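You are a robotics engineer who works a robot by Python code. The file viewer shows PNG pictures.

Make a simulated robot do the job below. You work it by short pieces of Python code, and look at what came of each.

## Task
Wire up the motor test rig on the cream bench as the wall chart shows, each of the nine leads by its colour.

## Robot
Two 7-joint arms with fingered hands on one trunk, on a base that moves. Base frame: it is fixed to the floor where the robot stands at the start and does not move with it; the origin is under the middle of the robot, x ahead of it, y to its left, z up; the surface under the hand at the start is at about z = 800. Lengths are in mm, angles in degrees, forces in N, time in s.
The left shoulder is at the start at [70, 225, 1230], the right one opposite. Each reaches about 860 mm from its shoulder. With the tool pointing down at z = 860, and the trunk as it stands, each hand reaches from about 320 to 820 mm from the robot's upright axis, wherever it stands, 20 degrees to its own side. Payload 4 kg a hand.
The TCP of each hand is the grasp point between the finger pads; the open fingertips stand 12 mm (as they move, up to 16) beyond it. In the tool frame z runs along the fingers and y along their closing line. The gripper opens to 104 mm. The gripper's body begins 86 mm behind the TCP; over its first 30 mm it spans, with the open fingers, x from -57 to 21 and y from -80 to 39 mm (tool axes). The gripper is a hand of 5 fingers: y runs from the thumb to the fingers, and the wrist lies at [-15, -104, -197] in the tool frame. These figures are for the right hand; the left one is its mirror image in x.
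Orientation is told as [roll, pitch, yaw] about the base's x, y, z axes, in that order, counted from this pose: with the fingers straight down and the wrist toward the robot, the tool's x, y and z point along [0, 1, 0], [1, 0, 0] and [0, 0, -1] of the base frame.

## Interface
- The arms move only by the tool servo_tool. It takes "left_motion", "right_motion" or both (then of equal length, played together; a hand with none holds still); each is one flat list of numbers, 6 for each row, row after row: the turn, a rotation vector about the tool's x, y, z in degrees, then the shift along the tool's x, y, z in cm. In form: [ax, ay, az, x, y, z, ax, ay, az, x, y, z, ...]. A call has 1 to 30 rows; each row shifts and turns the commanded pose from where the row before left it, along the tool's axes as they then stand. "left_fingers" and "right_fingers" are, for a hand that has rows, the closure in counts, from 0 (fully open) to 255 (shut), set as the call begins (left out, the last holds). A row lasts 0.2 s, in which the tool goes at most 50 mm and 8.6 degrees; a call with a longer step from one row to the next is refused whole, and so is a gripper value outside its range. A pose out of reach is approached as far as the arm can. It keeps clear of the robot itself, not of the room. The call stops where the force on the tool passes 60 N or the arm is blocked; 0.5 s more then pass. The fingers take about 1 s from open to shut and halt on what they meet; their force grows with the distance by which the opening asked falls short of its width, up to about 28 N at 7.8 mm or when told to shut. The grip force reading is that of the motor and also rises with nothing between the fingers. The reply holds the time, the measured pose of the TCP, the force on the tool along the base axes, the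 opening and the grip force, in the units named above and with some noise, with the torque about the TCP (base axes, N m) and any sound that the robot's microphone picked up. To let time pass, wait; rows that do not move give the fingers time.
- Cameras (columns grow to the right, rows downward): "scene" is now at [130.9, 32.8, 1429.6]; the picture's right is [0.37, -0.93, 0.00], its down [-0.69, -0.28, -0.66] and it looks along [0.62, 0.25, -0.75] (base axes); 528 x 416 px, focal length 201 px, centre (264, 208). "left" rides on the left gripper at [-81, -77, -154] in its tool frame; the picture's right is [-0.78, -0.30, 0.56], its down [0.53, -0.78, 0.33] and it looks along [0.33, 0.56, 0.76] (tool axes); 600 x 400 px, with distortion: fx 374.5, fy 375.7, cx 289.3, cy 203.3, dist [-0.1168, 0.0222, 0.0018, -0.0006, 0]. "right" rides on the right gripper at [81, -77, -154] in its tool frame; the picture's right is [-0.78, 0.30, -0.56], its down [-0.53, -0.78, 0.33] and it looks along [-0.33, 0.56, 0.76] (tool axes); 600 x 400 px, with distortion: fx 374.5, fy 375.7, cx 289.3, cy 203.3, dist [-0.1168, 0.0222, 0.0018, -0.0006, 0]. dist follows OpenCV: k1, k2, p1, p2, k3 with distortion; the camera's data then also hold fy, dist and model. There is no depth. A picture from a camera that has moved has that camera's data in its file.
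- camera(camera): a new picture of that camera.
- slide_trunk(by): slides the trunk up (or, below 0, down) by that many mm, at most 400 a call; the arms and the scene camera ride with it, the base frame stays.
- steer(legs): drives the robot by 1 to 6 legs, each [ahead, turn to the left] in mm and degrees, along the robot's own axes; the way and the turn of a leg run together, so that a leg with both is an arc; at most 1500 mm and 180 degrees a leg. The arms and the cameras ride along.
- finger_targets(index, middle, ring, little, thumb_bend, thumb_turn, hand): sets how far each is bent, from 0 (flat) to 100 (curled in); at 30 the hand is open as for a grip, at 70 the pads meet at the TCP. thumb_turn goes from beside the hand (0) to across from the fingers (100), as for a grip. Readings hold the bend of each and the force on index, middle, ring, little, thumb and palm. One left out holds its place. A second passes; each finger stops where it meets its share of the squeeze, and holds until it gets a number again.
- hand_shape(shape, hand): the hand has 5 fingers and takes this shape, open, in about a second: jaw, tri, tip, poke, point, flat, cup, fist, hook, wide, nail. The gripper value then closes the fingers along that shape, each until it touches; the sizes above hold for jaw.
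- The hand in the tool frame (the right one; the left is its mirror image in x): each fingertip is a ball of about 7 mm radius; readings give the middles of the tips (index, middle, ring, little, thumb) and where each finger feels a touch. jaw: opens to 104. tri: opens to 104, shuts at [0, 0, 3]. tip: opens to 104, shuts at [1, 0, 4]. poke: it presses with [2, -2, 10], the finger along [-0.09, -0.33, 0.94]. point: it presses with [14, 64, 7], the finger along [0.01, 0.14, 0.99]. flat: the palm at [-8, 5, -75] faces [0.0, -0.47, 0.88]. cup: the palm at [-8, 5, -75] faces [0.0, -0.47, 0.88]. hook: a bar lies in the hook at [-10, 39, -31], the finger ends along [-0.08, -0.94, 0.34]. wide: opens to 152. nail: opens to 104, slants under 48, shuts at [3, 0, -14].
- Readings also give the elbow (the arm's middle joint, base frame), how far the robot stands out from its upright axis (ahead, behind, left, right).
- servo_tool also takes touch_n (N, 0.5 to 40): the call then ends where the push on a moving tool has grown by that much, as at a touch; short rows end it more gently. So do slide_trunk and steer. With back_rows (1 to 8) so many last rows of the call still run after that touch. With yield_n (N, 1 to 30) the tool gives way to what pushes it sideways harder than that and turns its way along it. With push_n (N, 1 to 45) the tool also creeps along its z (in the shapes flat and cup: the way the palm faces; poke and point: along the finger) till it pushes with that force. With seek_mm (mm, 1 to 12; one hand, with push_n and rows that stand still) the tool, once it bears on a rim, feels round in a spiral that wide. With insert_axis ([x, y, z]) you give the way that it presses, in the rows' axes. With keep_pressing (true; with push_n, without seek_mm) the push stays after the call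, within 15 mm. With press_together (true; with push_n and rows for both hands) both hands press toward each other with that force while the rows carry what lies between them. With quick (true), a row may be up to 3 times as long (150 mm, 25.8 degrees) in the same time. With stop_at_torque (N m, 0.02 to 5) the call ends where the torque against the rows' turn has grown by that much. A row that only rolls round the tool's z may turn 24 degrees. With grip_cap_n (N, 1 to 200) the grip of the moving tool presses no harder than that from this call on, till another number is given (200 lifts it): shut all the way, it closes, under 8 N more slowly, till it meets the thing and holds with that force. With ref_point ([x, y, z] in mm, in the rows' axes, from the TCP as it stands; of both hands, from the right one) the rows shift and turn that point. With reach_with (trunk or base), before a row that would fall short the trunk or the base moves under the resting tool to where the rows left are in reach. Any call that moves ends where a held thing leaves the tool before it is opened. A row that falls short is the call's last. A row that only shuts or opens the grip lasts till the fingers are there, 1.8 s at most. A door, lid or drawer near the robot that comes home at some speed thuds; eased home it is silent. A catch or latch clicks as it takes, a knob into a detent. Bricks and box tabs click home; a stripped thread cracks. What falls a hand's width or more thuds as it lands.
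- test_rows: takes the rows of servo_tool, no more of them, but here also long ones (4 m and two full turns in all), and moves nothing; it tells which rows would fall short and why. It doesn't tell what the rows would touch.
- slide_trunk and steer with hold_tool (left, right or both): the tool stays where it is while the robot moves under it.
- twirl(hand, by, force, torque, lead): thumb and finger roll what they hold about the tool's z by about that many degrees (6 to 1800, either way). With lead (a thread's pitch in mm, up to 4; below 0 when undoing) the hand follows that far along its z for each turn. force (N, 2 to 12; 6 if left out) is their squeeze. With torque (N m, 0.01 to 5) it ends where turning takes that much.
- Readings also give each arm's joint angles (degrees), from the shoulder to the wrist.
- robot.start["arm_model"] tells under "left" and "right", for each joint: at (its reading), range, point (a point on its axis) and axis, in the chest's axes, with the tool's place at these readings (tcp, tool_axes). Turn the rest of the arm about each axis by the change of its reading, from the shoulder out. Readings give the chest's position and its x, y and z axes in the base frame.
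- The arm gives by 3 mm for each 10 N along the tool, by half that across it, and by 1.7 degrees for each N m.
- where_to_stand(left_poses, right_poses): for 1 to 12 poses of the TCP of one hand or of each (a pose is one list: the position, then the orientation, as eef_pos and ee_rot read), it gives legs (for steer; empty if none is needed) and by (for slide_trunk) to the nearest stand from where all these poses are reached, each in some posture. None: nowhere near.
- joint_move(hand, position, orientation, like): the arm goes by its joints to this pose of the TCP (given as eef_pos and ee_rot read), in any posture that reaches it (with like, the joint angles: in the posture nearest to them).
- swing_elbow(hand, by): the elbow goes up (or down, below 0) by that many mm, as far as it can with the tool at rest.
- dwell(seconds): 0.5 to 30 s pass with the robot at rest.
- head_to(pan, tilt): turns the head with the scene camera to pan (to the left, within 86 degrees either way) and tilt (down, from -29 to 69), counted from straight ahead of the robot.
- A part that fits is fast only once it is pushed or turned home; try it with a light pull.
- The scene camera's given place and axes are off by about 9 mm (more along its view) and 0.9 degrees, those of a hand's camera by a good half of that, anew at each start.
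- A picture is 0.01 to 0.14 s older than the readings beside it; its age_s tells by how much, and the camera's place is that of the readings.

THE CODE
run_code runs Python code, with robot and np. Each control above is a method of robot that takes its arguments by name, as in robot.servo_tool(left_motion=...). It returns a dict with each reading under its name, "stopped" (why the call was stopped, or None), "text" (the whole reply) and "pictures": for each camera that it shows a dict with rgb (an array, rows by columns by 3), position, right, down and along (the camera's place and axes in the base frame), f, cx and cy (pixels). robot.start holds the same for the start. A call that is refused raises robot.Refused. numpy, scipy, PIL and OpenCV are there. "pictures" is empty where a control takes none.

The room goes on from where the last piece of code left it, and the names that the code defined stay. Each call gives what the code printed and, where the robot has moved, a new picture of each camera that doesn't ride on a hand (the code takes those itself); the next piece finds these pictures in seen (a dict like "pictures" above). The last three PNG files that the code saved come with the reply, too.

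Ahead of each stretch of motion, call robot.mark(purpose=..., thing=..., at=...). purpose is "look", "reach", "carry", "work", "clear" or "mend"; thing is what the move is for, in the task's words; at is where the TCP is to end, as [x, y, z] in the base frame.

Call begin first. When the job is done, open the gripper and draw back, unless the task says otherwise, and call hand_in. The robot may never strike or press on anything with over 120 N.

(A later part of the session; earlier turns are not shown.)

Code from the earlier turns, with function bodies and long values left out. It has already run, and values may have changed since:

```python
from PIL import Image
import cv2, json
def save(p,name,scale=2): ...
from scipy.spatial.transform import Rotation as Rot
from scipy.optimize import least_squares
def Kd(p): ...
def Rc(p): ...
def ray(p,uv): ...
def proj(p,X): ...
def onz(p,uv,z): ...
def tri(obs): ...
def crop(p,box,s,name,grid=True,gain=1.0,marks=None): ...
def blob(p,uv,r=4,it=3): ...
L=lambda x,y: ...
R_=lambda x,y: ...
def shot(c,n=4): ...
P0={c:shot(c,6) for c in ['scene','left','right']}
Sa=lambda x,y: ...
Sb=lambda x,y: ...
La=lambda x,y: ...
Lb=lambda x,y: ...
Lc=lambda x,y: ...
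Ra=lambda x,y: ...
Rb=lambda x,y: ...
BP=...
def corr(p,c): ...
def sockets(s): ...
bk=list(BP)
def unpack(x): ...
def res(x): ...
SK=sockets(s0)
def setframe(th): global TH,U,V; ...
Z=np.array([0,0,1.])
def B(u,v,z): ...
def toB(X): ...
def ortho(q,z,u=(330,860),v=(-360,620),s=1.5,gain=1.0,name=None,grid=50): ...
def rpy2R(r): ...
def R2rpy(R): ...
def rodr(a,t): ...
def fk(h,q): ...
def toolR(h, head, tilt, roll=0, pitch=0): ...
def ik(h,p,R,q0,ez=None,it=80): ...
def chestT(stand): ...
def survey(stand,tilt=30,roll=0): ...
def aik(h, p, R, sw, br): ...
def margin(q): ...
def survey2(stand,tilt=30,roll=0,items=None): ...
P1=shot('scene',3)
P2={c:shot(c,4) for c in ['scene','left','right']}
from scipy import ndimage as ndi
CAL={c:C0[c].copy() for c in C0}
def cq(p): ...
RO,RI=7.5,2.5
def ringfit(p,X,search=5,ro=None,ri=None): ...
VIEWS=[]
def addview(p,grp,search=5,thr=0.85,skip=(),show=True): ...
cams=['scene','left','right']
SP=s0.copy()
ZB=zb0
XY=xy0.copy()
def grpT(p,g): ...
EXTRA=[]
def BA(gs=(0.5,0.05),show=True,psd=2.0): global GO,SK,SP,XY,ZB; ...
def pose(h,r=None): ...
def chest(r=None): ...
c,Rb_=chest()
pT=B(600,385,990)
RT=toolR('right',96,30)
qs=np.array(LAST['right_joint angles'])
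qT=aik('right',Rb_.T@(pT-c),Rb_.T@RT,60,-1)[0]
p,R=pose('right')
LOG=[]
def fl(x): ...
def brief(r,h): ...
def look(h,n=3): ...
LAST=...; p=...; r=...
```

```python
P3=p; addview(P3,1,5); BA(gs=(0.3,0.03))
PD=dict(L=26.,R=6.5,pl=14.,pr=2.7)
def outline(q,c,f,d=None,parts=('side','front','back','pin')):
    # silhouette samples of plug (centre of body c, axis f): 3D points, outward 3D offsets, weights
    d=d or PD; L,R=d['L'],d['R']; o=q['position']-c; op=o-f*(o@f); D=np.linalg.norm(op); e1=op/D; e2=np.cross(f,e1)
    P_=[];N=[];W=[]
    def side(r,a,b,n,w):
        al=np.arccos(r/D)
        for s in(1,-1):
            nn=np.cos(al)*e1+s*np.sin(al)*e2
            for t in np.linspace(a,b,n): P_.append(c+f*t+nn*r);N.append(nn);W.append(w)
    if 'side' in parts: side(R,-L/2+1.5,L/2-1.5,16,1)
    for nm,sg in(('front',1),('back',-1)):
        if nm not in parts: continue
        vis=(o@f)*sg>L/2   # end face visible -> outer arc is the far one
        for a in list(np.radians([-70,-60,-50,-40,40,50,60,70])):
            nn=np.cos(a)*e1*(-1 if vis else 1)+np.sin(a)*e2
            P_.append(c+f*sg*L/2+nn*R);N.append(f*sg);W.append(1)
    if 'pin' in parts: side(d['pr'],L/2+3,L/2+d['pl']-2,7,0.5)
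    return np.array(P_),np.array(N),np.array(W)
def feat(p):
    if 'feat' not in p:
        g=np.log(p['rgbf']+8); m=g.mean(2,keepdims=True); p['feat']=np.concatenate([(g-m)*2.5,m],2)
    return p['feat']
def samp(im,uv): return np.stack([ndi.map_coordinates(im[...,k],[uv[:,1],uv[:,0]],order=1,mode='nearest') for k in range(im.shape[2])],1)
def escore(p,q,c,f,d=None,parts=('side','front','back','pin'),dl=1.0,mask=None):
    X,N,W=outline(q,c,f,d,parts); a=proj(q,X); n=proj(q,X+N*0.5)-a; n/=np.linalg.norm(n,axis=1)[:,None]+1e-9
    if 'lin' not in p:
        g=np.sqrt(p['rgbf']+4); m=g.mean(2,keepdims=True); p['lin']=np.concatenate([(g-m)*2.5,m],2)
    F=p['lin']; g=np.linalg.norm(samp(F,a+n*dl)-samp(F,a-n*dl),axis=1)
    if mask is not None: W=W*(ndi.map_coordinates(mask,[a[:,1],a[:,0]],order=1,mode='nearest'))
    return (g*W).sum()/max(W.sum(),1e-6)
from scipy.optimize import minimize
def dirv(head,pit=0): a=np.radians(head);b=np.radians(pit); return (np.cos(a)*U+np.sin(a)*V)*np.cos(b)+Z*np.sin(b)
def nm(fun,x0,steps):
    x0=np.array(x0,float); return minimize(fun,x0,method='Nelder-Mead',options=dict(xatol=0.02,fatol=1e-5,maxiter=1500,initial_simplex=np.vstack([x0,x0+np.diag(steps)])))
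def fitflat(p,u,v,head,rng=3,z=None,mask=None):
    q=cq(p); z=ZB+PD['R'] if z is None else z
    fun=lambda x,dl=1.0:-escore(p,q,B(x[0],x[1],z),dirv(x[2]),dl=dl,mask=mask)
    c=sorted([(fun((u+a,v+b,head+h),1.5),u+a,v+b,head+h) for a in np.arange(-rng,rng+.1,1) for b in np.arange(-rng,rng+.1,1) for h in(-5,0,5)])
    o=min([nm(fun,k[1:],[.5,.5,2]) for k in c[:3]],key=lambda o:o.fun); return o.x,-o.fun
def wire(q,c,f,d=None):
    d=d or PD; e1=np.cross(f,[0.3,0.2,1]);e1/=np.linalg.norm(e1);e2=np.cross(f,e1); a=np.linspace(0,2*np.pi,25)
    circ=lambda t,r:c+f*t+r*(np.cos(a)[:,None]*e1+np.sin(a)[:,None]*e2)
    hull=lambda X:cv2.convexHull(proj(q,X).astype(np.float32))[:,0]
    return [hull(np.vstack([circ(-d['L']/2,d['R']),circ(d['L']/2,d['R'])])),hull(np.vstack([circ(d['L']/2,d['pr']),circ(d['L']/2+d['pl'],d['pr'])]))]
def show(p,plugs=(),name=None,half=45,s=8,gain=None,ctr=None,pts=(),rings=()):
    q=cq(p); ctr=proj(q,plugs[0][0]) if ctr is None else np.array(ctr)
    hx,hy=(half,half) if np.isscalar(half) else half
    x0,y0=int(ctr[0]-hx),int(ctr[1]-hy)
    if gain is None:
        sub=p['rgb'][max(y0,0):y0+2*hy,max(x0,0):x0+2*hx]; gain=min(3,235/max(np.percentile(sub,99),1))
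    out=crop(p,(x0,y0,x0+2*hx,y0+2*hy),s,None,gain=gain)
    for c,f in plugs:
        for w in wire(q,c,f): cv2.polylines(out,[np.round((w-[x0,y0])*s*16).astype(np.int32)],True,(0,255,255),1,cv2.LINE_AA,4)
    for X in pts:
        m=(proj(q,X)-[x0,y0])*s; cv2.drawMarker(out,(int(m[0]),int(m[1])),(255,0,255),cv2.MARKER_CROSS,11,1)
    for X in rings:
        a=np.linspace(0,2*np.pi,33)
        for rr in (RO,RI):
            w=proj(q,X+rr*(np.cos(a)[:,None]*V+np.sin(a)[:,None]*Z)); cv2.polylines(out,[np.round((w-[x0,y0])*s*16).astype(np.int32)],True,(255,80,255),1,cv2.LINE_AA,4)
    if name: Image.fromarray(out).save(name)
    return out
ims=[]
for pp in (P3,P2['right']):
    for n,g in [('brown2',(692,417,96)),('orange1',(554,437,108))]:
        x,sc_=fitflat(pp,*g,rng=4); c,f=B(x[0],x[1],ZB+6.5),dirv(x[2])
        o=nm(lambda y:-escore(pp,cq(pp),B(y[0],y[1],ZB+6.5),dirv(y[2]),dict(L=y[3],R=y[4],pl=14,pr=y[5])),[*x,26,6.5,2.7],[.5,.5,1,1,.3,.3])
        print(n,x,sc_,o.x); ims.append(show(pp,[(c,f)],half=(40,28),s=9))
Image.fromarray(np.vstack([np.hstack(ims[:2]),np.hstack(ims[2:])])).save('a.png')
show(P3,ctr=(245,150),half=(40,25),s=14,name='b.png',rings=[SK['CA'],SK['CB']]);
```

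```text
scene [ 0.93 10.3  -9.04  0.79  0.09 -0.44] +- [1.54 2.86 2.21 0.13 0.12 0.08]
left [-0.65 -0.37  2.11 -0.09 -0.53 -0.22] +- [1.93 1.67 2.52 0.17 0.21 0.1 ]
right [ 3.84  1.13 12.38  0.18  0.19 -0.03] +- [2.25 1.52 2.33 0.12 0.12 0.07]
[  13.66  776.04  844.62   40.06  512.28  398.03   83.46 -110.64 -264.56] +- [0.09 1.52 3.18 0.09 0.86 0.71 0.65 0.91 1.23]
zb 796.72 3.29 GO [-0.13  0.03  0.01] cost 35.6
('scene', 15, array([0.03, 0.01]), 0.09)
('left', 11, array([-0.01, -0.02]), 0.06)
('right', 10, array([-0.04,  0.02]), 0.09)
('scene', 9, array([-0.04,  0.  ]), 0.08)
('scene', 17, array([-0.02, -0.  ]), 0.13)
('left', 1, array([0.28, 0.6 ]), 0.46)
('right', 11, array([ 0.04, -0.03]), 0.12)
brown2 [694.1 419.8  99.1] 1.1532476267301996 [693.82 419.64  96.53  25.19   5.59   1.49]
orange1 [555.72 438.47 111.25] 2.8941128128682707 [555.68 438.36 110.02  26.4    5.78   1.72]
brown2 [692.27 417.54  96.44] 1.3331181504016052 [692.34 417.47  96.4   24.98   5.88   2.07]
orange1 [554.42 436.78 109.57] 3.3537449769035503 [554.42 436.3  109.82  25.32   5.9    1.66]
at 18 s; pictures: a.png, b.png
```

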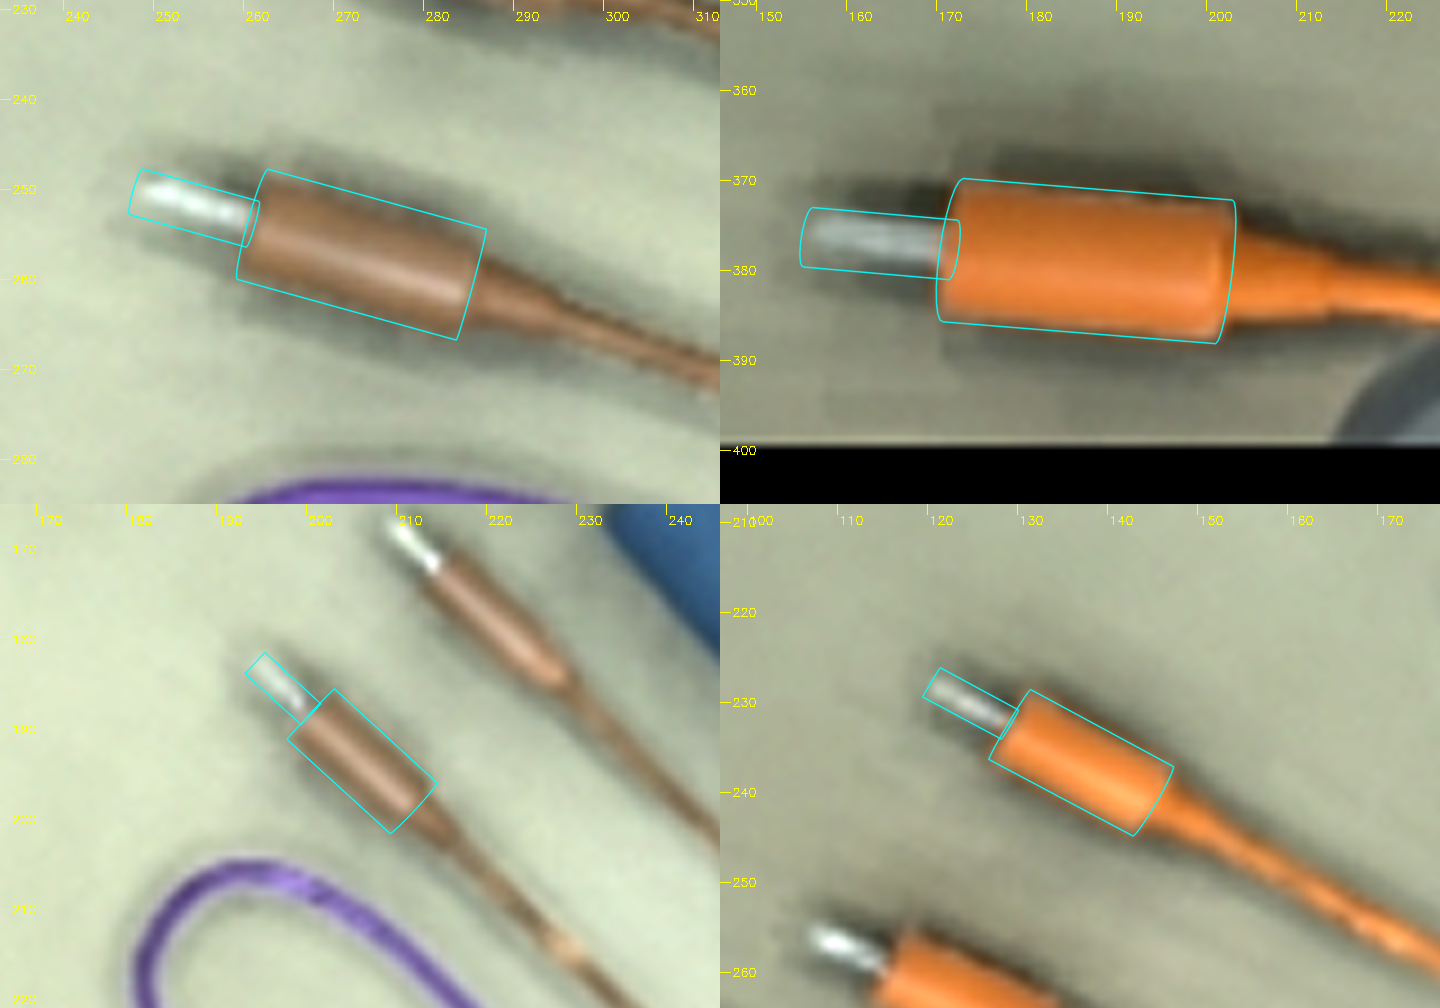

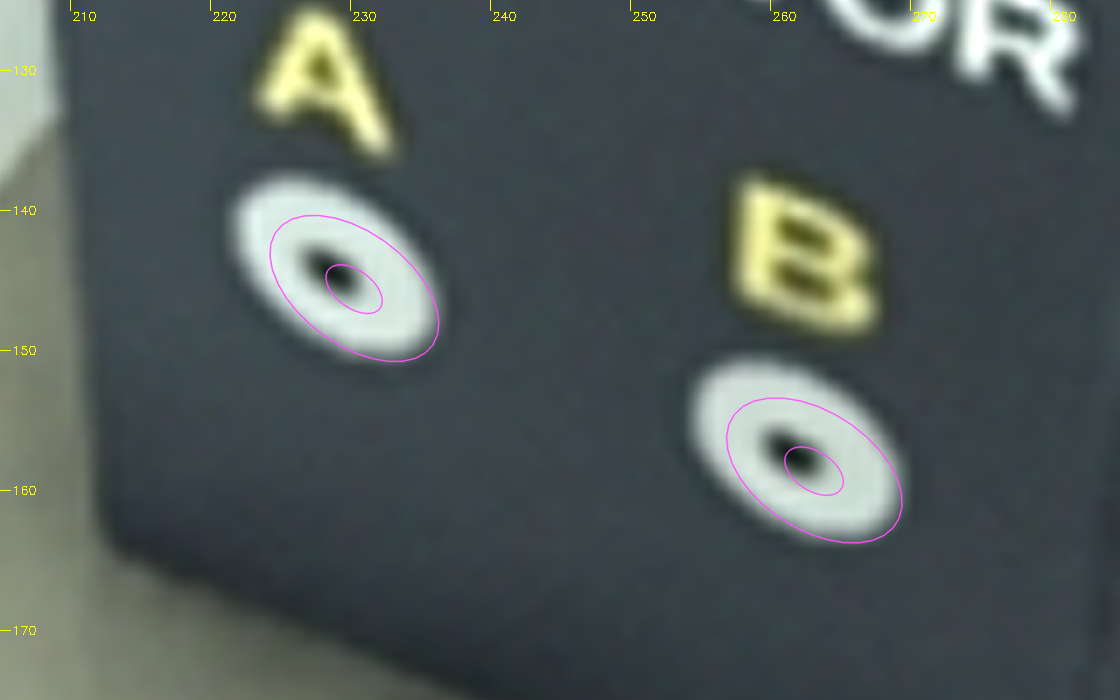

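```python
RO,RI=8.8,2.3; PD.update(R=6.0,pr=2.0)
VIEWS.clear()
for c in P0: addview(P0[c],0,show=False)
addview(P1,0,show=False)
for c in P2: addview(P2[c],1,7,show=False)
addview(P3,1,4); addview(shot('scene',4),1,show=False)
BA(gs=(0.3,0.03),psd=0.05)
def rows_for(p0,R0_,poses):
    out=[];p,R=p0,R0_
    for p1,R1 in poses:
        out+=fl(np.degrees(Rot.from_matrix(R.T@R1).as_rotvec()))+[round(float(a),4) for a in R.T@(p1-p)/10]; p,R=p1,R1
    return out
from scipy.interpolate import PchipInterpolator
def path(p0,R0_,wps,vmax=45,wmax=8.0,ease=(0.45,0.35),nmin=2):
    # smooth curve through the waypoints, sampled into rows
    Ps=np.array([p0]+[w[0] for w in wps]); Rs=[R0_]+[w[1] for w in wps]
    seg=np.array([max(np.linalg.norm(Ps[i+1]-Ps[i])/vmax,np.degrees(Rot.from_matrix(Rs[i].T@Rs[i+1]).magnitude())/wmax,1e-3) for i in range(len(wps))])
    T=np.r_[0,np.cumsum(seg)]; fp=PchipInterpolator(T,Ps)
    rv=[np.zeros(3)]
    from scipy.spatial.transform import Slerp
    sl=Slerp(T,Rot.from_matrix(np.array(Rs)))
    ts=np.linspace(0,T[-1],400); PP=fp(ts); RR=sl(np.clip(ts,0,T[-1]))
    ds=np.maximum(np.linalg.norm(np.diff(PP,axis=0),axis=1)/vmax,np.degrees((RR[:-1].inv()*RR[1:]).magnitude())/wmax); S=np.r_[0,np.cumsum(ds+1e-9)]
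    n=nmin
    while True:
        w=np.ones(n); w[0]=ease[0]; w[-1]=ease[1]
        if n>4: w[1]=(1+ease[0])/2+0.1; w[-2]=(1+ease[1])/2
        w=np.minimum(w,1)
        if w.sum()>=S[-1]: break
        n+=1
    tt=np.clip(np.interp(np.cumsum(w)/w.sum()*S[-1],S,ts),0,T[-1])
    return [(fp(t),sl(t).as_matrix()) for t in tt]
CMD={}
def go(h,wps,fingers=None,test=True,poses=None,start=None,quiet=False,pk={},**kw):
    global LAST
    p0,R0_=start or pose(h)
    poses=poses or path(p0,R0_,wps,**pk)
    rows=rows_for(p0,R0_,poses)
    assert len(poses)<=30,len(poses)
    if test:
        t=robot.test_rows(**{h+'_motion':rows})['text']
        if not t.startswith('every row'): print('NOT MOVED:',t); return None
    a={h+'_motion':rows}; a.update(kw)
    if fingers is not None: a[h+'_fingers']=int(fingers)
    r=robot.servo_tool(**a); LAST=r; CMD[h]=poses[-1]
    if not quiet:
        brief(r,h); p,R=pose(h); print('   rows',len(poses),'miss',toB(p-poses[-1][0]),np.degrees(Rot.from_matrix(R@poses[-1][1].T).as_rotvec()))
    return r
x,s_=fitflat(P3,694,420,97); print(x,s_, fitflat(P2['right'],692,417,97))
PLG=x
```

```text
right CA [-1.46 -1.44] 0.95; right CB [-1.33 -1.42] 0.952; 
scene [  1.25   9.95 -11.13   0.84   0.16  -0.39] +- [1.4  2.21 0.92 0.12 0.1  0.06]
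left [-0.65 -1.25 -1.43 -0.   -0.43 -0.12] +- [1.93 1.74 1.25 0.16 0.21 0.1 ]
right [6.67 2.53 9.64 0.13 0.16 0.03] +- [1.49 1.55 0.77 0.13 0.1  0.04]
[  13.61  771.14  850.98   39.72  509.67  396.05   83.86 -108.87 -261.5 ] +- [0.07 3.4  2.01 0.21 1.48 0.97 1.07 1.95 2.74]
zb 803.15 2.56 GO [-0.14  0.89  0.1 ] cost 76.5
('scene', 16, array([0.02, 0.03]), 0.1)
('left', 10, array([-0.02, -0.02]), 0.05)
('right', 10, array([-0.05,  0.  ]), 0.11)
('scene', 9, array([-0.04, -0.02]), 0.08)
('scene', 17, array([-0.02, -0.02]), 0.13)
('left', 1, array([0.39, 0.59]), 0.5)
('right', 11, array([ 0.06, -0.02]), 0.12)
('right', 2, array([0.  , 0.05]), 0.04)
('scene', 7, array([ 0.03, -0.05]), 0.14)
[689.71 416.23  97.01] 1.3383838625491078 (array([688.52, 415.58,  96.32]), np.float64(1.4090660322303552))
at 18 s; pictures: none, as the robot has not moved
```

```python
def BA(show=True,psd=0.05,vs=(0.6,0.06),nshow=8):
    global SP,ZB,XY,SK,VOFF
    VW=[v for v in VIEWS if v['ob']]
    def unp(x): return {c:x[6*i:6*i+6] for i,c in enumerate(cams)},x[18:27],x[27],x[28:].reshape(-1,2)
    # per-view pose noise is marginalised by whitening each view's residuals
    WH=[]
    for vw in VW:
        p=vw['p']; X=np.array([SK[n] for n in vw['ob']]); q=corr(p,CAL[p['cam']]); a=proj(q,X).ravel()
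        J=np.array([(proj(corr(q,np.eye(6)[k]*0.1),X).ravel()-a)/0.1*(vs[0] if k<3 else vs[1]) for k in range(6)]).T
        WH.append(np.linalg.inv(np.linalg.cholesky(J@J.T+np.eye(len(a))*0.15**2)))
    def res(x,info=False):
        C,s,zb,xy=unp(x); S=sockets(s); r=[(s[3]-40)/psd]; inf=[]
        for c in C:
            k=1 if c=='scene' else 0.6
            r+=list(C[c][:3]/(np.array([5,5,9])*k))+list(C[c][3:]/(0.52*k))
            q=corr(P0[c],C[c]); ii=[i for i,n in enumerate(bk) if c in BP[n][1]]
            r+=list(((proj(q,np.array([[*xy[i],zb+BP[bk[i]][0]] for i in ii]))-np.array([BP[bk[i]][1][c] for i in ii]))/0.8).ravel())
        for vw,Wh in zip(VW,WH):
            p=vw['p']; q=corr(p,C[p['cam']]); ns=list(vw['ob'])
            e=proj(q,np.array([S[n] for n in ns]))-np.array([vw['ob'][n] for n in ns]); r+=list(Wh@e.ravel()); inf.append((p['cam'],len(ns),e.mean(0),round(float(np.sqrt((e**2).mean())),2)))
        for f in EXTRA: r+=list(f(C,s,zb))
        return inf if info else np.array(r)
    x0=np.r_[np.concatenate([CAL[c] for c in cams]),SP,ZB,XY.ravel()]
    sol=least_squares(res,x0,loss='soft_l1',f_scale=2); C,SP,ZB,XY=unp(sol.x)
    for c in cams: CAL[c]=C[c].copy()
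    SK=sockets(SP); setframe(SP[0])
    sd=np.sqrt(np.diag(np.linalg.inv(sol.jac.T@sol.jac)))
    if show:
        for i,c in enumerate(cams): print(c,CAL[c],'+-',sd[6*i:6*i+6])
        print(SP,'+-',sd[18:27]); print('zb',round(ZB,2),round(sd[27],2),'cost',round(sol.cost,1))
        for i in res(sol.x,True)[-nshow:]: print(i)
BA(psd=2); print(); BA()
print(fitflat(P3,692,418,97), fitflat(P2['right'],692,417,97))
```

```text
scene [  0.26   6.99 -12.32   0.75   0.17  -0.41] +- [1.34 2.16 1.44 0.11 0.1  0.08]
left [-2.78 -1.57 -0.82 -0.05 -0.49 -0.21] +- [2.23 1.99 1.72 0.18 0.2  0.1 ]
right [5.98 0.59 9.85 0.19 0.21 0.04] +- [1.82 1.47 1.51 0.13 0.12 0.08]
[  13.61  776.01  848.45   40.07  512.14  398.     83.36 -110.65 -264.44] +- [0.1  2.03 2.17 0.1  1.42 1.24 1.13 1.38 1.72]
zb 800.94 3.33 cost 46.0
('left', 10, array([-0.08, -0.05]), 0.07)
('right', 10, array([-0.05, -0.07]), 0.11)
('scene', 9, array([-0.4 , -0.24]), 0.36)
('scene', 17, array([-0.02, -0.  ]), 0.12)
('left', 1, array([0.32, 0.42]), 0.38)
('right', 11, array([ 0.34, -0.13]), 0.27)
('right', 2, array([0.43, 0.04]), 0.31)
('scene', 7, array([ 0.01, -0.03]), 0.12)

scene [  0.28   7.17 -12.3    0.75   0.17  -0.41] +- [1.34 2.14 1.43 0.11 0.1  0.08]
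left [-2.73 -1.49 -1.11 -0.05 -0.46 -0.21] +- [2.21 1.98 1.65 0.18 0.19 0.1 ]
right [6.1  0.88 9.66 0.19 0.2  0.04] +- [1.81 1.38 1.47 0.13 0.11 0.08]
[  13.6   775.09  849.13   40.01  511.69  397.68   83.46 -110.3  -263.88] +- [0.1  1.36 1.86 0.05 1.22 1.12 1.12 1.26 1.44]
zb 801.64 3.12 cost 46.2
('left', 10, array([-0.16, -0.  ]), 0.12)
('right', 10, array([-0.13, -0.14]), 0.16)
('scene', 9, array([-0.43, -0.29]), 0.39)
('scene', 17, array([0.02, 0.01]), 0.12)
('left', 1, array([0.44, 0.39]), 0.41)
('right', 11, array([ 0.39, -0.06]), 0.29)
('right', 2, array([0.43, 0.04]), 0.3)
('scene', 7, array([ 0.06, -0.02]), 0.12)
(array([692.27, 417.7 ,  96.86]), np.float64(1.3573042785460938)) (array([691.1 , 417.46,  96.49]), np.float64(1.412667208331928))
at 18 s; pictures: none, as the robot has not moved
```

```python
TILT=30
h='right'; g=(692,417.7,96.6)
pg=B(g[0],g[1],ZB+10); Rg=toolR(h,g[2],TILT)
robot.mark(purpose='reach',thing='brown lead, first plug',at=fl(pg))
r=go(h,[(pg+Z*95-U*25,Rg),(pg+Z*45,Rg)],fingers=206,pk=dict(vmax=35))
print(r['right_fingertips'],r['right_bend'])
p=look(h); save(p,'a.png',2); print((p['position']-p['tool'][0])@p['tool'][1])
x,s_=fitflat(p,*g); print(x,s_)
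tp=[p['tool'][0]+p['tool'][1]@p['tips'][i] for i in(0,4)]
show(p,[(B(x[0],x[1],ZB+6),dirv(x[2]))],'b.png',half=(70,60),pts=tp);
```

```text
t 19.4 stop None | tcp [693.1  416.46 856.7 ] rpy [30.2, 0.2, 20.2] | F [-0.41 -0.    0.6 ] gap 18.5 grip 0.0 ff [0.0, 0.1, 0.0, 0.0, 0.1, 0.0] 
   q [45.9, 23.6, -62.5, 86.0, 24.2, -52.8, 81.2] elb [ 478.54    8.58 1022.1 ] chest 1229.5 tips [1.9, 4.9, 1.7] [1.5, -10.2, 0.0]
    {"right joints allow a turn about the tool's z of": [120.0, -40.0]}
   rows 7 miss [ 1.1  -1.24  0.06] [ 0.12  0.26 -0.  ]
[[1.9, 4.9, 1.7], [-9.6, -3.9, -48.6], [-24.8, -6.5, -57.4], [-35.6, -8.4, -63.1], [1.5, -10.2, 0.0]] [71.0, 94.0, 96.0, 97.0, 64.0, 100.0]
[  82.21  -77.81 -153.63]
[693.92 417.21 101.36] 0.6488443076315836
at 19 s; pictures: scene, a.png, b.png
```

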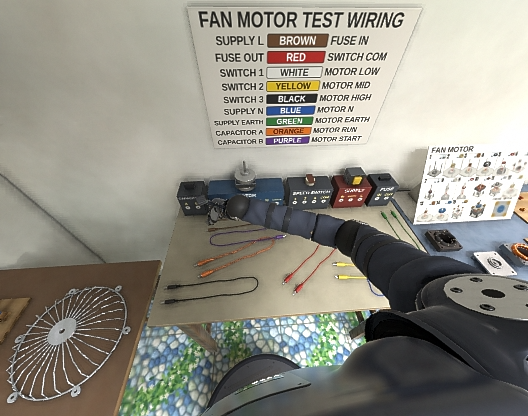

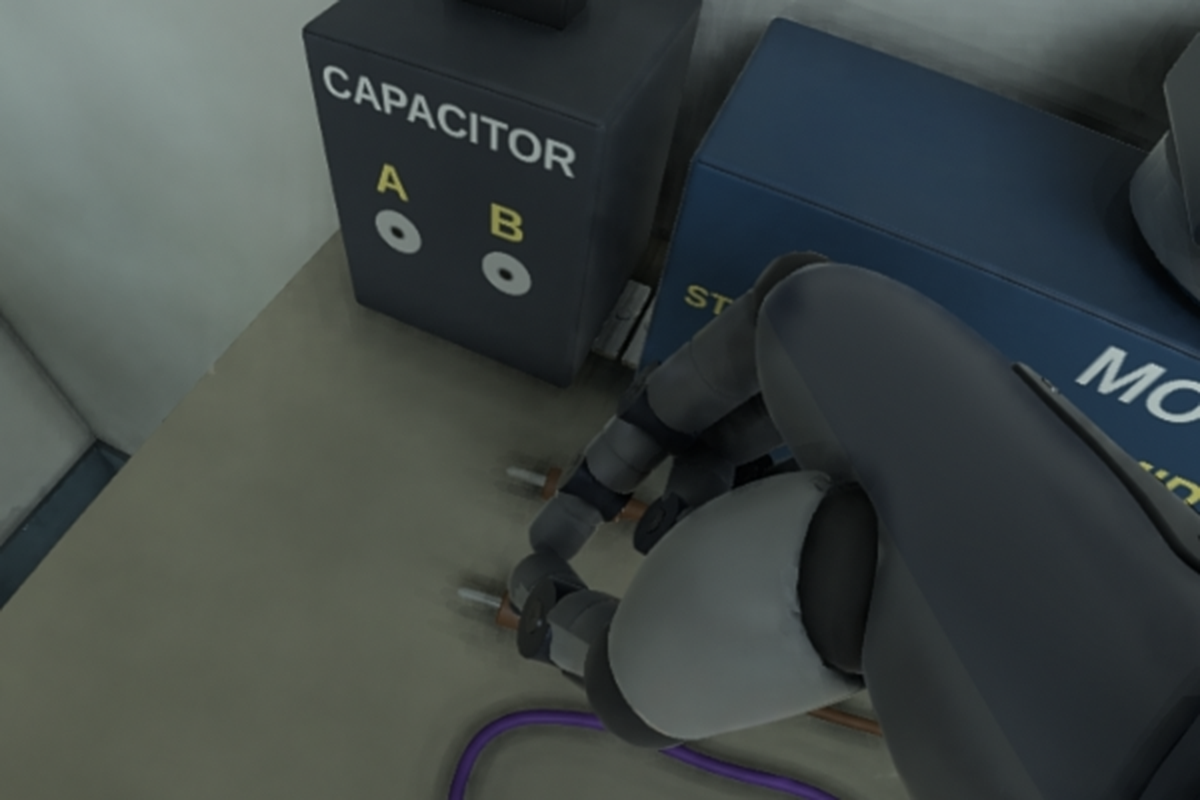

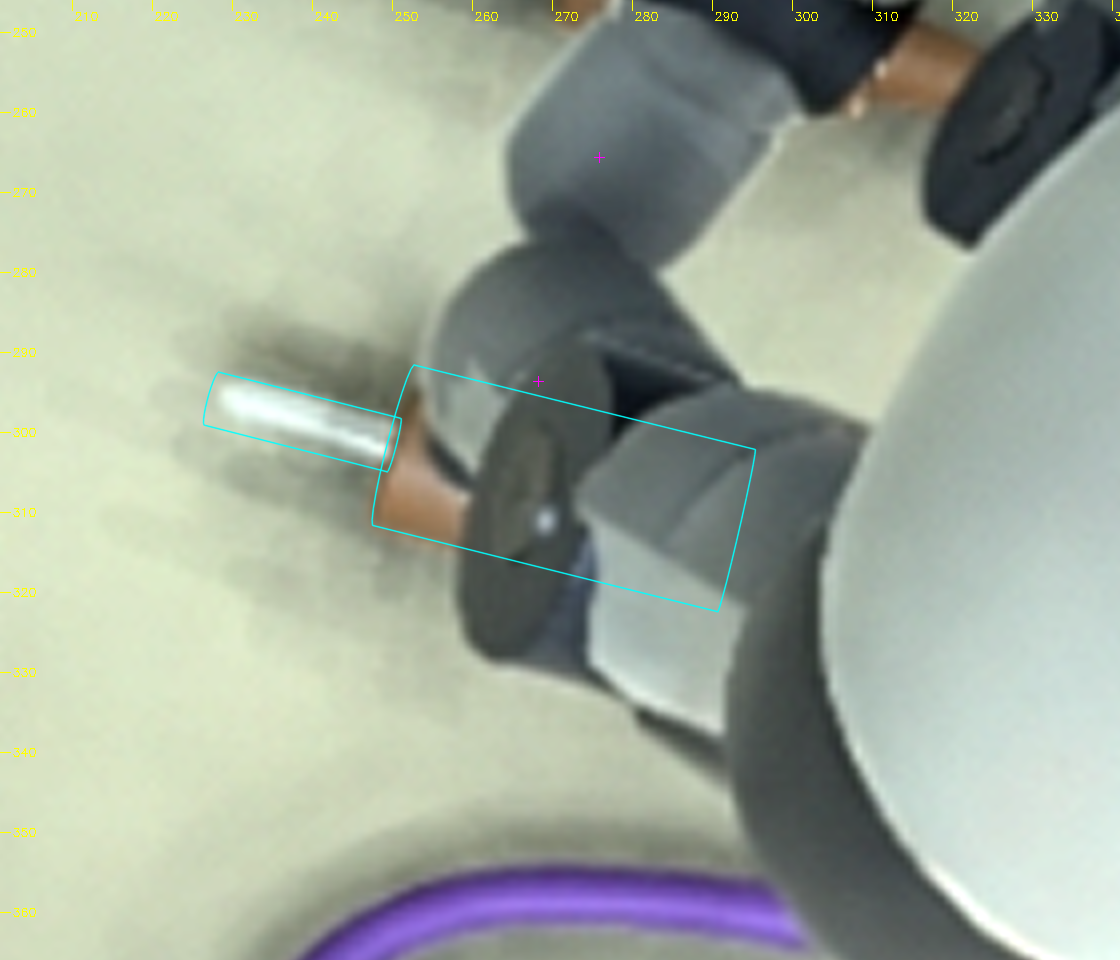

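```python
r=robot.dwell(seconds=0.5); LAST=r; print(r['text'])
p=look('right'); tp=[p['tool'][0]+p['tool'][1]@p['tips'][i] for i in(0,4)]
print(proj(cq(p),np.array(tp)))
show(p,[],'b.png',ctr=(280,270),half=(70,70),pts=tp,s=7);
```

```text
time: 19.9
left_eef_pos: [177.7, 751.5, 1168.0]
left_ee_rot: [0.0, 0.0, 31.1]
left_ft_force: [0.6, 0.6, -0.6]
left_mean force: [-0.29, 0.43, 0.28]
left_ft_torque: [0.0, -0.02, 0.03]
left_finger_gap: 103.9
left_grip_force: 0.0
left_shape: jaw
left_bend: [30.0, 30.0, 30.0, 30.0, 30.0, 97.0]
left_finger forces: [0.0, 0.1, 0.0, 0.0, 0.0, 0.0]
left_fingertips: [[-6.4, 57.9, 3.5], [10.9, 59.6, 4.3], [27.7, 59.9, -0.4], [42.7, 57.2, -19.0], [0.9, -59.6, 1.7]]
left_joint angles: [26.0, 76.2, 14.4, 135.1, 82.5, -101.7, 41.3]
left_elbow: [-149.7, 790.7, 1171.4]
right_eef_pos: [575.8, 568.0, 856.6]
right_ee_rot: [30.2, 0.1, 20.1]
right_ft_force: [0.0, 0.7, 0.7]
right_mean force: [-0.27, -0.42, -0.3]
right_ft_torque: [0.02, 0.0, -0.01]
right_finger_gap: 17.2
right_grip_force: 0.2
right_shape: tip
right_bend: [62.0, 93.0, 95.0, 96.0, 63.0, 100.0]
right_finger forces: [0.0, 0.0, 0.0, 0.1, 0.1, 0.0]
right_fingertips: [[-0.5, 16.8, 4.6], [-9.5, -4.1, -47.3], [-24.6, -7.2, -54.7], [-37.0, -7.9, -61.7], [0.6, -17.5, 2.2]]
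right_joint angles: [45.9, 23.6, -62.5, 86.0, 24.1, -52.8, 81.2]
right_elbow: [463.1, 120.9, 1022.1]
trunk travel left (down, up): [-725.0, 215.0]
robot x, y, heading: [29.3, 258.9, 30.9]
stands out: [668.0, 270.0, 623.0, 419.0]
chest position: [29.0, 259.9, 1229.5]
chest axes: [[0.8564, 0.5164, -0.0002], [-0.5164, 0.8564, -0.0001], [0.0001, 0.0001, 1.0]]
head pan, tilt: [-21.9, 48.0]
[[283.75 248.82]
 [262.   309.56]]
at 20 s; pictures: scene, b.png
```

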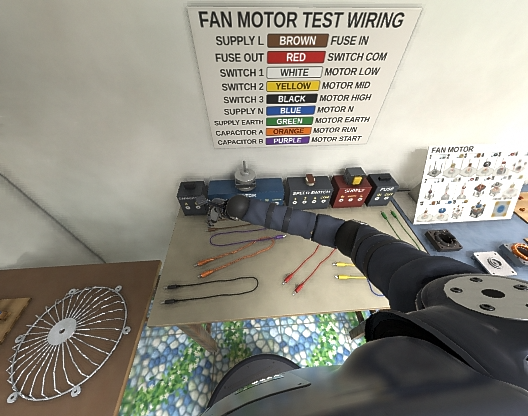

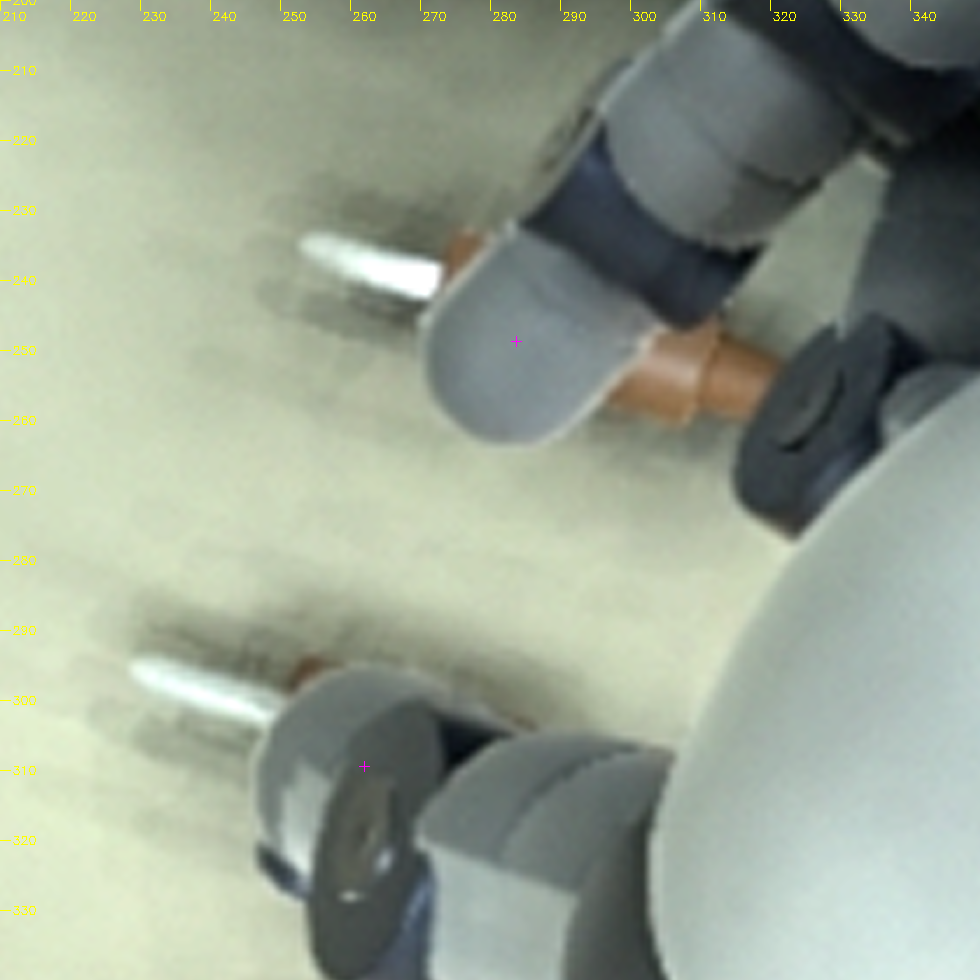

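```python
P4=p; addview(P4,1,4); BA(nshow=4)
q=cq(P4); print(toB(onz(q,[(250,302),(228.5,295.2)],ZB+6)))
for pp in (P3,P2['right']):
    x,s_=fitflat(pp,692,418,97); c=B(x[0],x[1],ZB+6); f=dirv(x[2]); print(x,toB(c+13*f),toB(c+27*f))
show(P4,[(c,f)],'b.png',half=(60,40),s=9);
```

```text
right CA [0.45 0.74] 0.964; right CB [0.48 0.77] 0.964; 
scene [  0.25   7.49 -11.95   0.75   0.18  -0.4 ] +- [1.32 2.06 1.28 0.11 0.09 0.08]
left [-2.58 -1.42 -0.77 -0.06 -0.45 -0.2 ] +- [2.17 1.96 1.46 0.18 0.19 0.1 ]
right [ 5.92  0.83 10.02  0.16  0.19  0.04] +- [1.6  1.23 1.34 0.12 0.09 0.07]
[  13.6   775.01  848.63   40.01  511.7   397.7    83.48 -110.28 -263.84] +- [0.1  1.3  1.54 0.04 1.11 1.05 1.09 1.25 1.44]
zb 801.13 2.93 cost 46.4
('right', 11, array([ 0.36, -0.06]), 0.28)
('right', 2, array([0.61, 0.24]), 0.46)
('scene', 7, array([ 0.06, -0.02]), 0.12)
('right', 2, array([-0.19, -0.33]), 0.27)
[[691.34 430.29 807.13]
 [689.47 443.62 807.13]]
[692.34 417.98  96.86] [690.79 430.89 807.13] [689.12 444.79 807.13]
[691.07 417.46  96.49] [689.6  430.37 807.13] [688.01 444.28 807.13]
at 20 s; pictures: b.png
```

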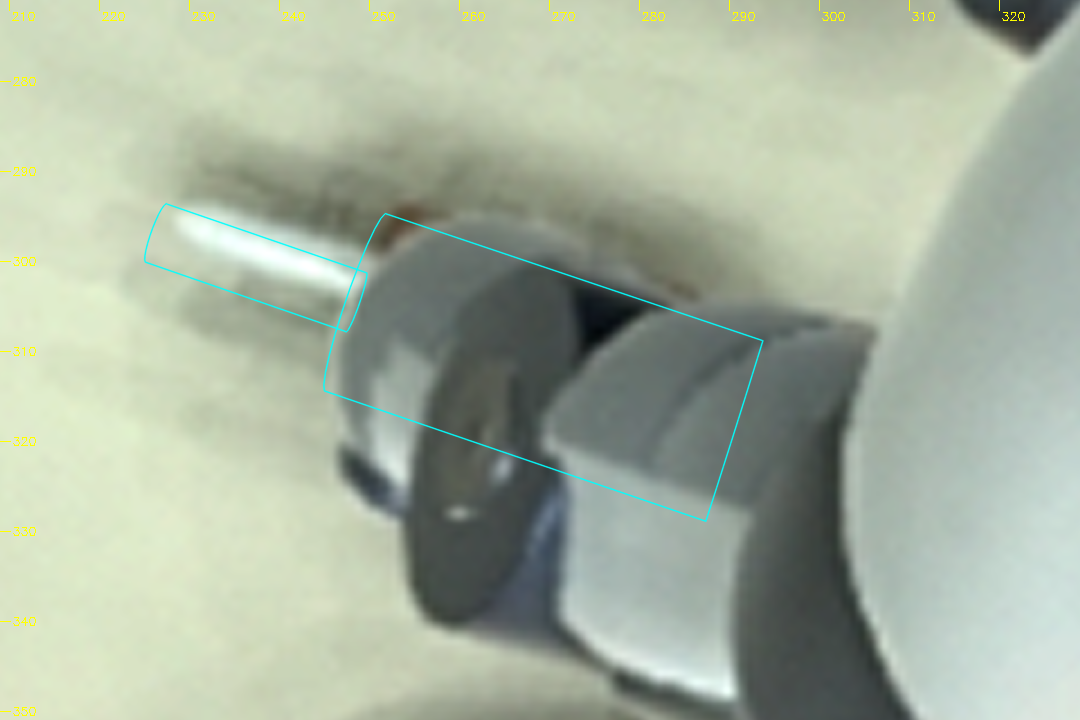

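```python
PC={'right':np.array([0,-0.3,3.4])}; ROLL={'right':-4}
def grasp_pose(h,g,back=2.5,tilt=None,roll=None):
    R=toolR(h,g[2],TILT if tilt is None else tilt,ROLL[h] if roll is None else roll); c=B(g[0],g[1],ZB+7)-dirv(g[2])*back
    return c-R@PC[h],R
g=(692.4,417.6,96.8); pg,Rg=grasp_pose('right',g)
print('tip heights',[(Rg@np.array(LAST['right_fingertips'][i])+pg)[2]-ZB for i in(0,4)])
robot.mark(purpose='reach',thing='brown lead, first plug',at=fl(pg))
r=go('right',[(pg+Z*7,Rg)],pk=dict(vmax=22))
p,R=pose('right')
r=go('right',None,poses=[(pg+Z*(7-1.3*k),Rg) for k in range(1,11)],touch_n=2.5)
p,R=pose('right'); print('tip z',[(R@np.array(LAST['right_fingertips'][i])+p)[2] for i in(0,4)])
p=look('right'); save(p,'a.png',2); show(p,[(B(g[0],g[1],ZB+6),dirv(g[2]))],'b.png',half=(70,60));
```

```text
tip heights [np.float64(6.906745717147032), np.float64(7.136156837991507)]
t 21.4 stop None | tcp [693.48 414.75 818.5 ] rpy [29.8, -3.8, 20.3] | F [0.97 0.59 0.4 ] gap 17.7 grip 0.0 ff [0.0, 0.0, 0.1, 0.0, 0.0, 0.1] 
   q [41.4, 22.4, -62.7, 82.7, 15.3, -46.6, 83.2] elb [ 459.41   11.59 1003.  ] chest 1229.5 tips [-0.5, 16.8, 4.6] [0.6, -17.5, 2.2]
    {"right joints allow a turn about the tool's z of": [120.0, -110.0]}
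   rows 3 miss [0.49 1.31 0.41] [-0.26  0.12 -0.12]
t 23.3 stop stopped in row 7 (right hand): the force on the tool changed by as much as was asked; the commanded pose now lies on the row's line, as far along as the tool got | tcp [691.7  413.33 815.  ] rpy [30.2, -4.2, 20.6] | F [ 0.42 -0.41  0.9 ] gap 18.8 grip 0.1 ff [0.0, 0.0, 0.0, 0.0, 0.5, 0.0] 
   q [41.2, 23.0, -63.6, 82.6, 14.7, -45.0, 84.0] elb [456.41   6.86 998.  ] chest 1229.7 tips [-0.5, 16.8, 4.6] [0.6, -17.5, 2.2]
    {"right joints allow a turn about the tool's z of": [120.0, -110.0], 'stopped in row 7 (right hand)': "the force on the tool changed by as much as was asked; the commanded pose now lies on the row's line, as far along as the tool got", 'right_touch': [None, None, None, None, [-5.7, -20.0, 12.5]]}
   rows 10 miss [-1.29 -0.11  9.91] [ 0.26 -0.12  0.21]
tip z [np.float64(812.0145798216626), np.float64(812.1230346962955)]
at 23 s; pictures: scene, a.png, b.png
```

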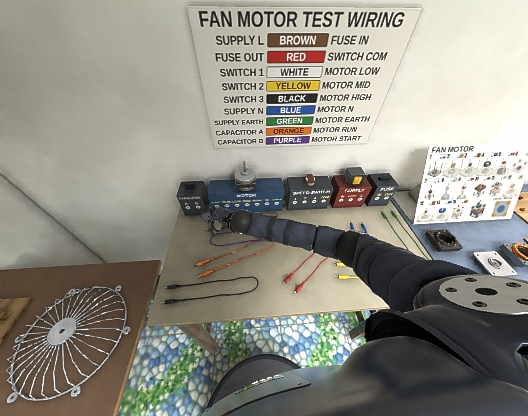

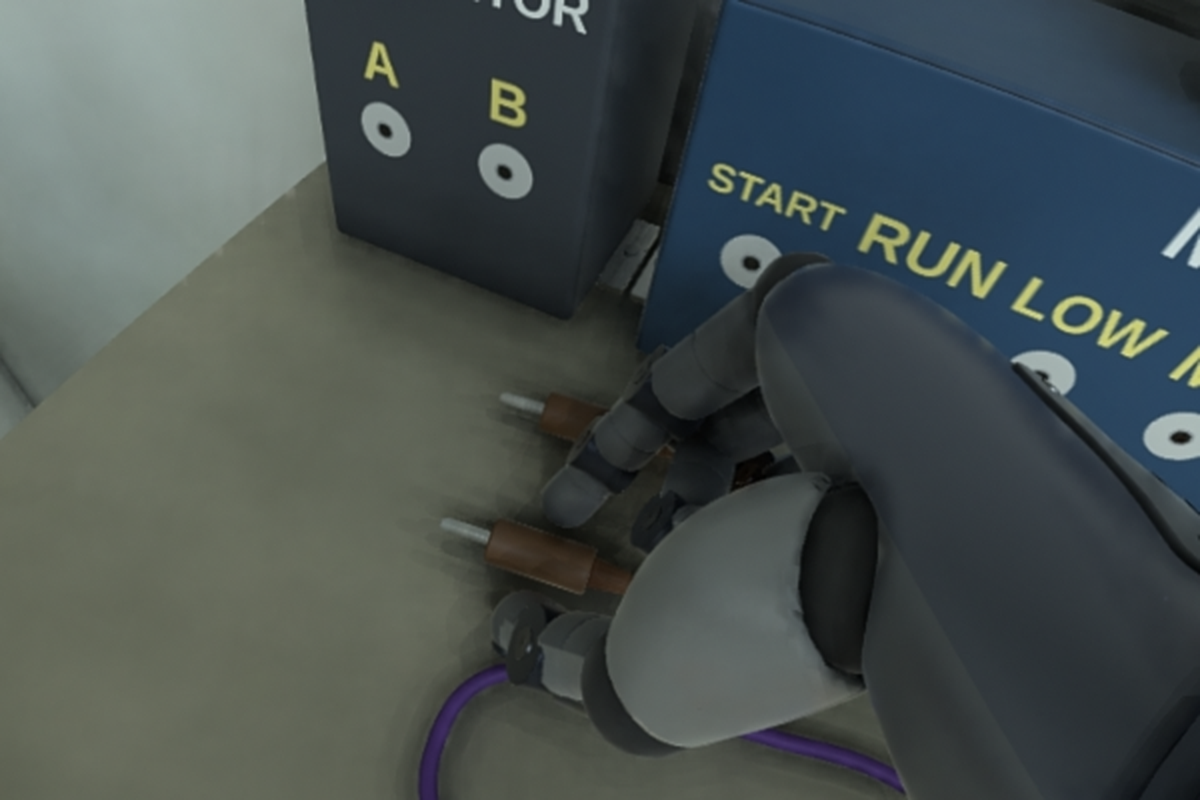

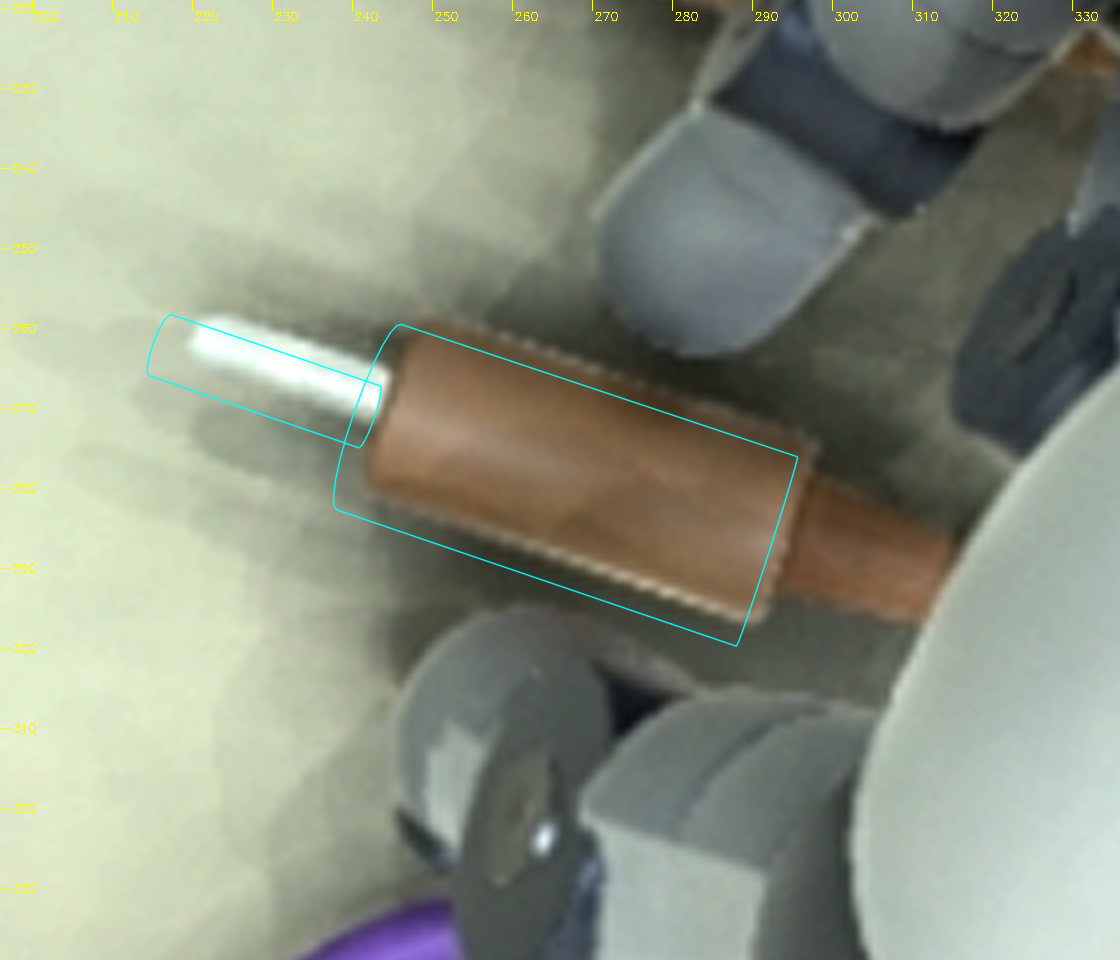

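```python
P5=p; addview(P5,1,4); BA(nshow=3)
q=cq(P5)
def onu(q,uv,u):
    d=ray(q,uv); return q['position']+d*(u-q['position']@U)/(d@U)
print('box bottom',toB(onu(q,(285.5,159.3),SP[1])),toB(onu(q,(169,115.5),SP[1])),toB(onu(q,(320,174),SP[1])))
pt,R=pose('right'); print('touch',toB(pt+R@np.array([-5.7,-20,12.5])),'thumb',toB(pt+R@np.array([0.6,-17.5,2.2])))
print('purple',toB(onz(q,[(240,340.5),(250,336.5),(226,352)],ZB+2.3)))
print('purple (earlier view)',toB(onz(cq(P4),[(250,362),(260,359.5),(270,358.5),(280,358.7),(290,360)],ZB+2.3)))
def joint(y): 
    d=dict(L=y[4],R=y[5],pl=13,pr=2)
    return -sum(escore(pp,cq(pp),B(y[0],y[1],y[2]),dirv(y[3]),d,parts=('side','front','back')) for pp in (P5,P3,P2['right']))
o=nm(joint,[693,417,806,96.8,24.5,5.6],[.5,.5,1,1,.5,.3]); print(o.x,o.fun)
o=nm(lambda y:-escore(P5,q,B(y[0],y[1],ZB+5.6),dirv(y[2]),dict(L=y[3],R=y[4],pl=13,pr=2),parts=('side','front','back')),[693,417,96.8,24.5,5.6],[.5,.5,1,.5,.3]); print(o.x,o.fun)
show(P5,[],'b.png',ctr=(240,100),half=(100,70),s=7,rings=[SK['CA'],SK['CB']]);
```

```text
right CA [ 1.73 -2.3 ] 0.963; right CB [ 2.06 -2.26] 0.961; 
scene [  0.3    7.36 -12.21   0.75   0.18  -0.4 ] +- [1.32 2.05 1.25 0.11 0.09 0.08]
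left [-2.43 -1.5  -1.18 -0.05 -0.46 -0.2 ] +- [2.15 1.96 1.41 0.18 0.19 0.1 ]
right [5.41 1.42 9.81 0.21 0.25 0.06] +- [1.53 1.2  1.3  0.11 0.09 0.07]
[  13.6   774.7   849.18   40.    511.38  397.46   83.36 -110.33 -263.87] +- [0.1  1.26 1.45 0.04 1.06 1.02 1.08 1.25 1.44]
zb 801.71 2.89 cost 48.5
('scene', 7, array([ 0.08, -0.02]), 0.13)
('right', 2, array([ 0.42, -1.03]), 0.79)
('right', 2, array([-1.15,  1.31]), 1.24)
box bottom [774.7  444.47 804.26] [774.7  534.16 802.34] [774.7  420.26 803.52]
touch [672.71 412.4  799.9 ] thumb [674.28 412.85 812.12]
purple [[660.15 415.66 804.01]
 [663.8  412.46 804.01]
 [652.81 418.77 804.01]]
purple (earlier view) [[660.87 415.35 804.01]
 [664.44 410.93 804.01]
 [667.29 406.11 804.01]
 [669.55 400.99 804.01]
 [671.26 395.6  804.01]]
[697.29 419.01 797.89  95.72  25.71   5.81] -3.824300916880392
[692.93 416.47  96.24  25.39   5.68] -1.7143222667971825
at 23 s; pictures: b.png
```

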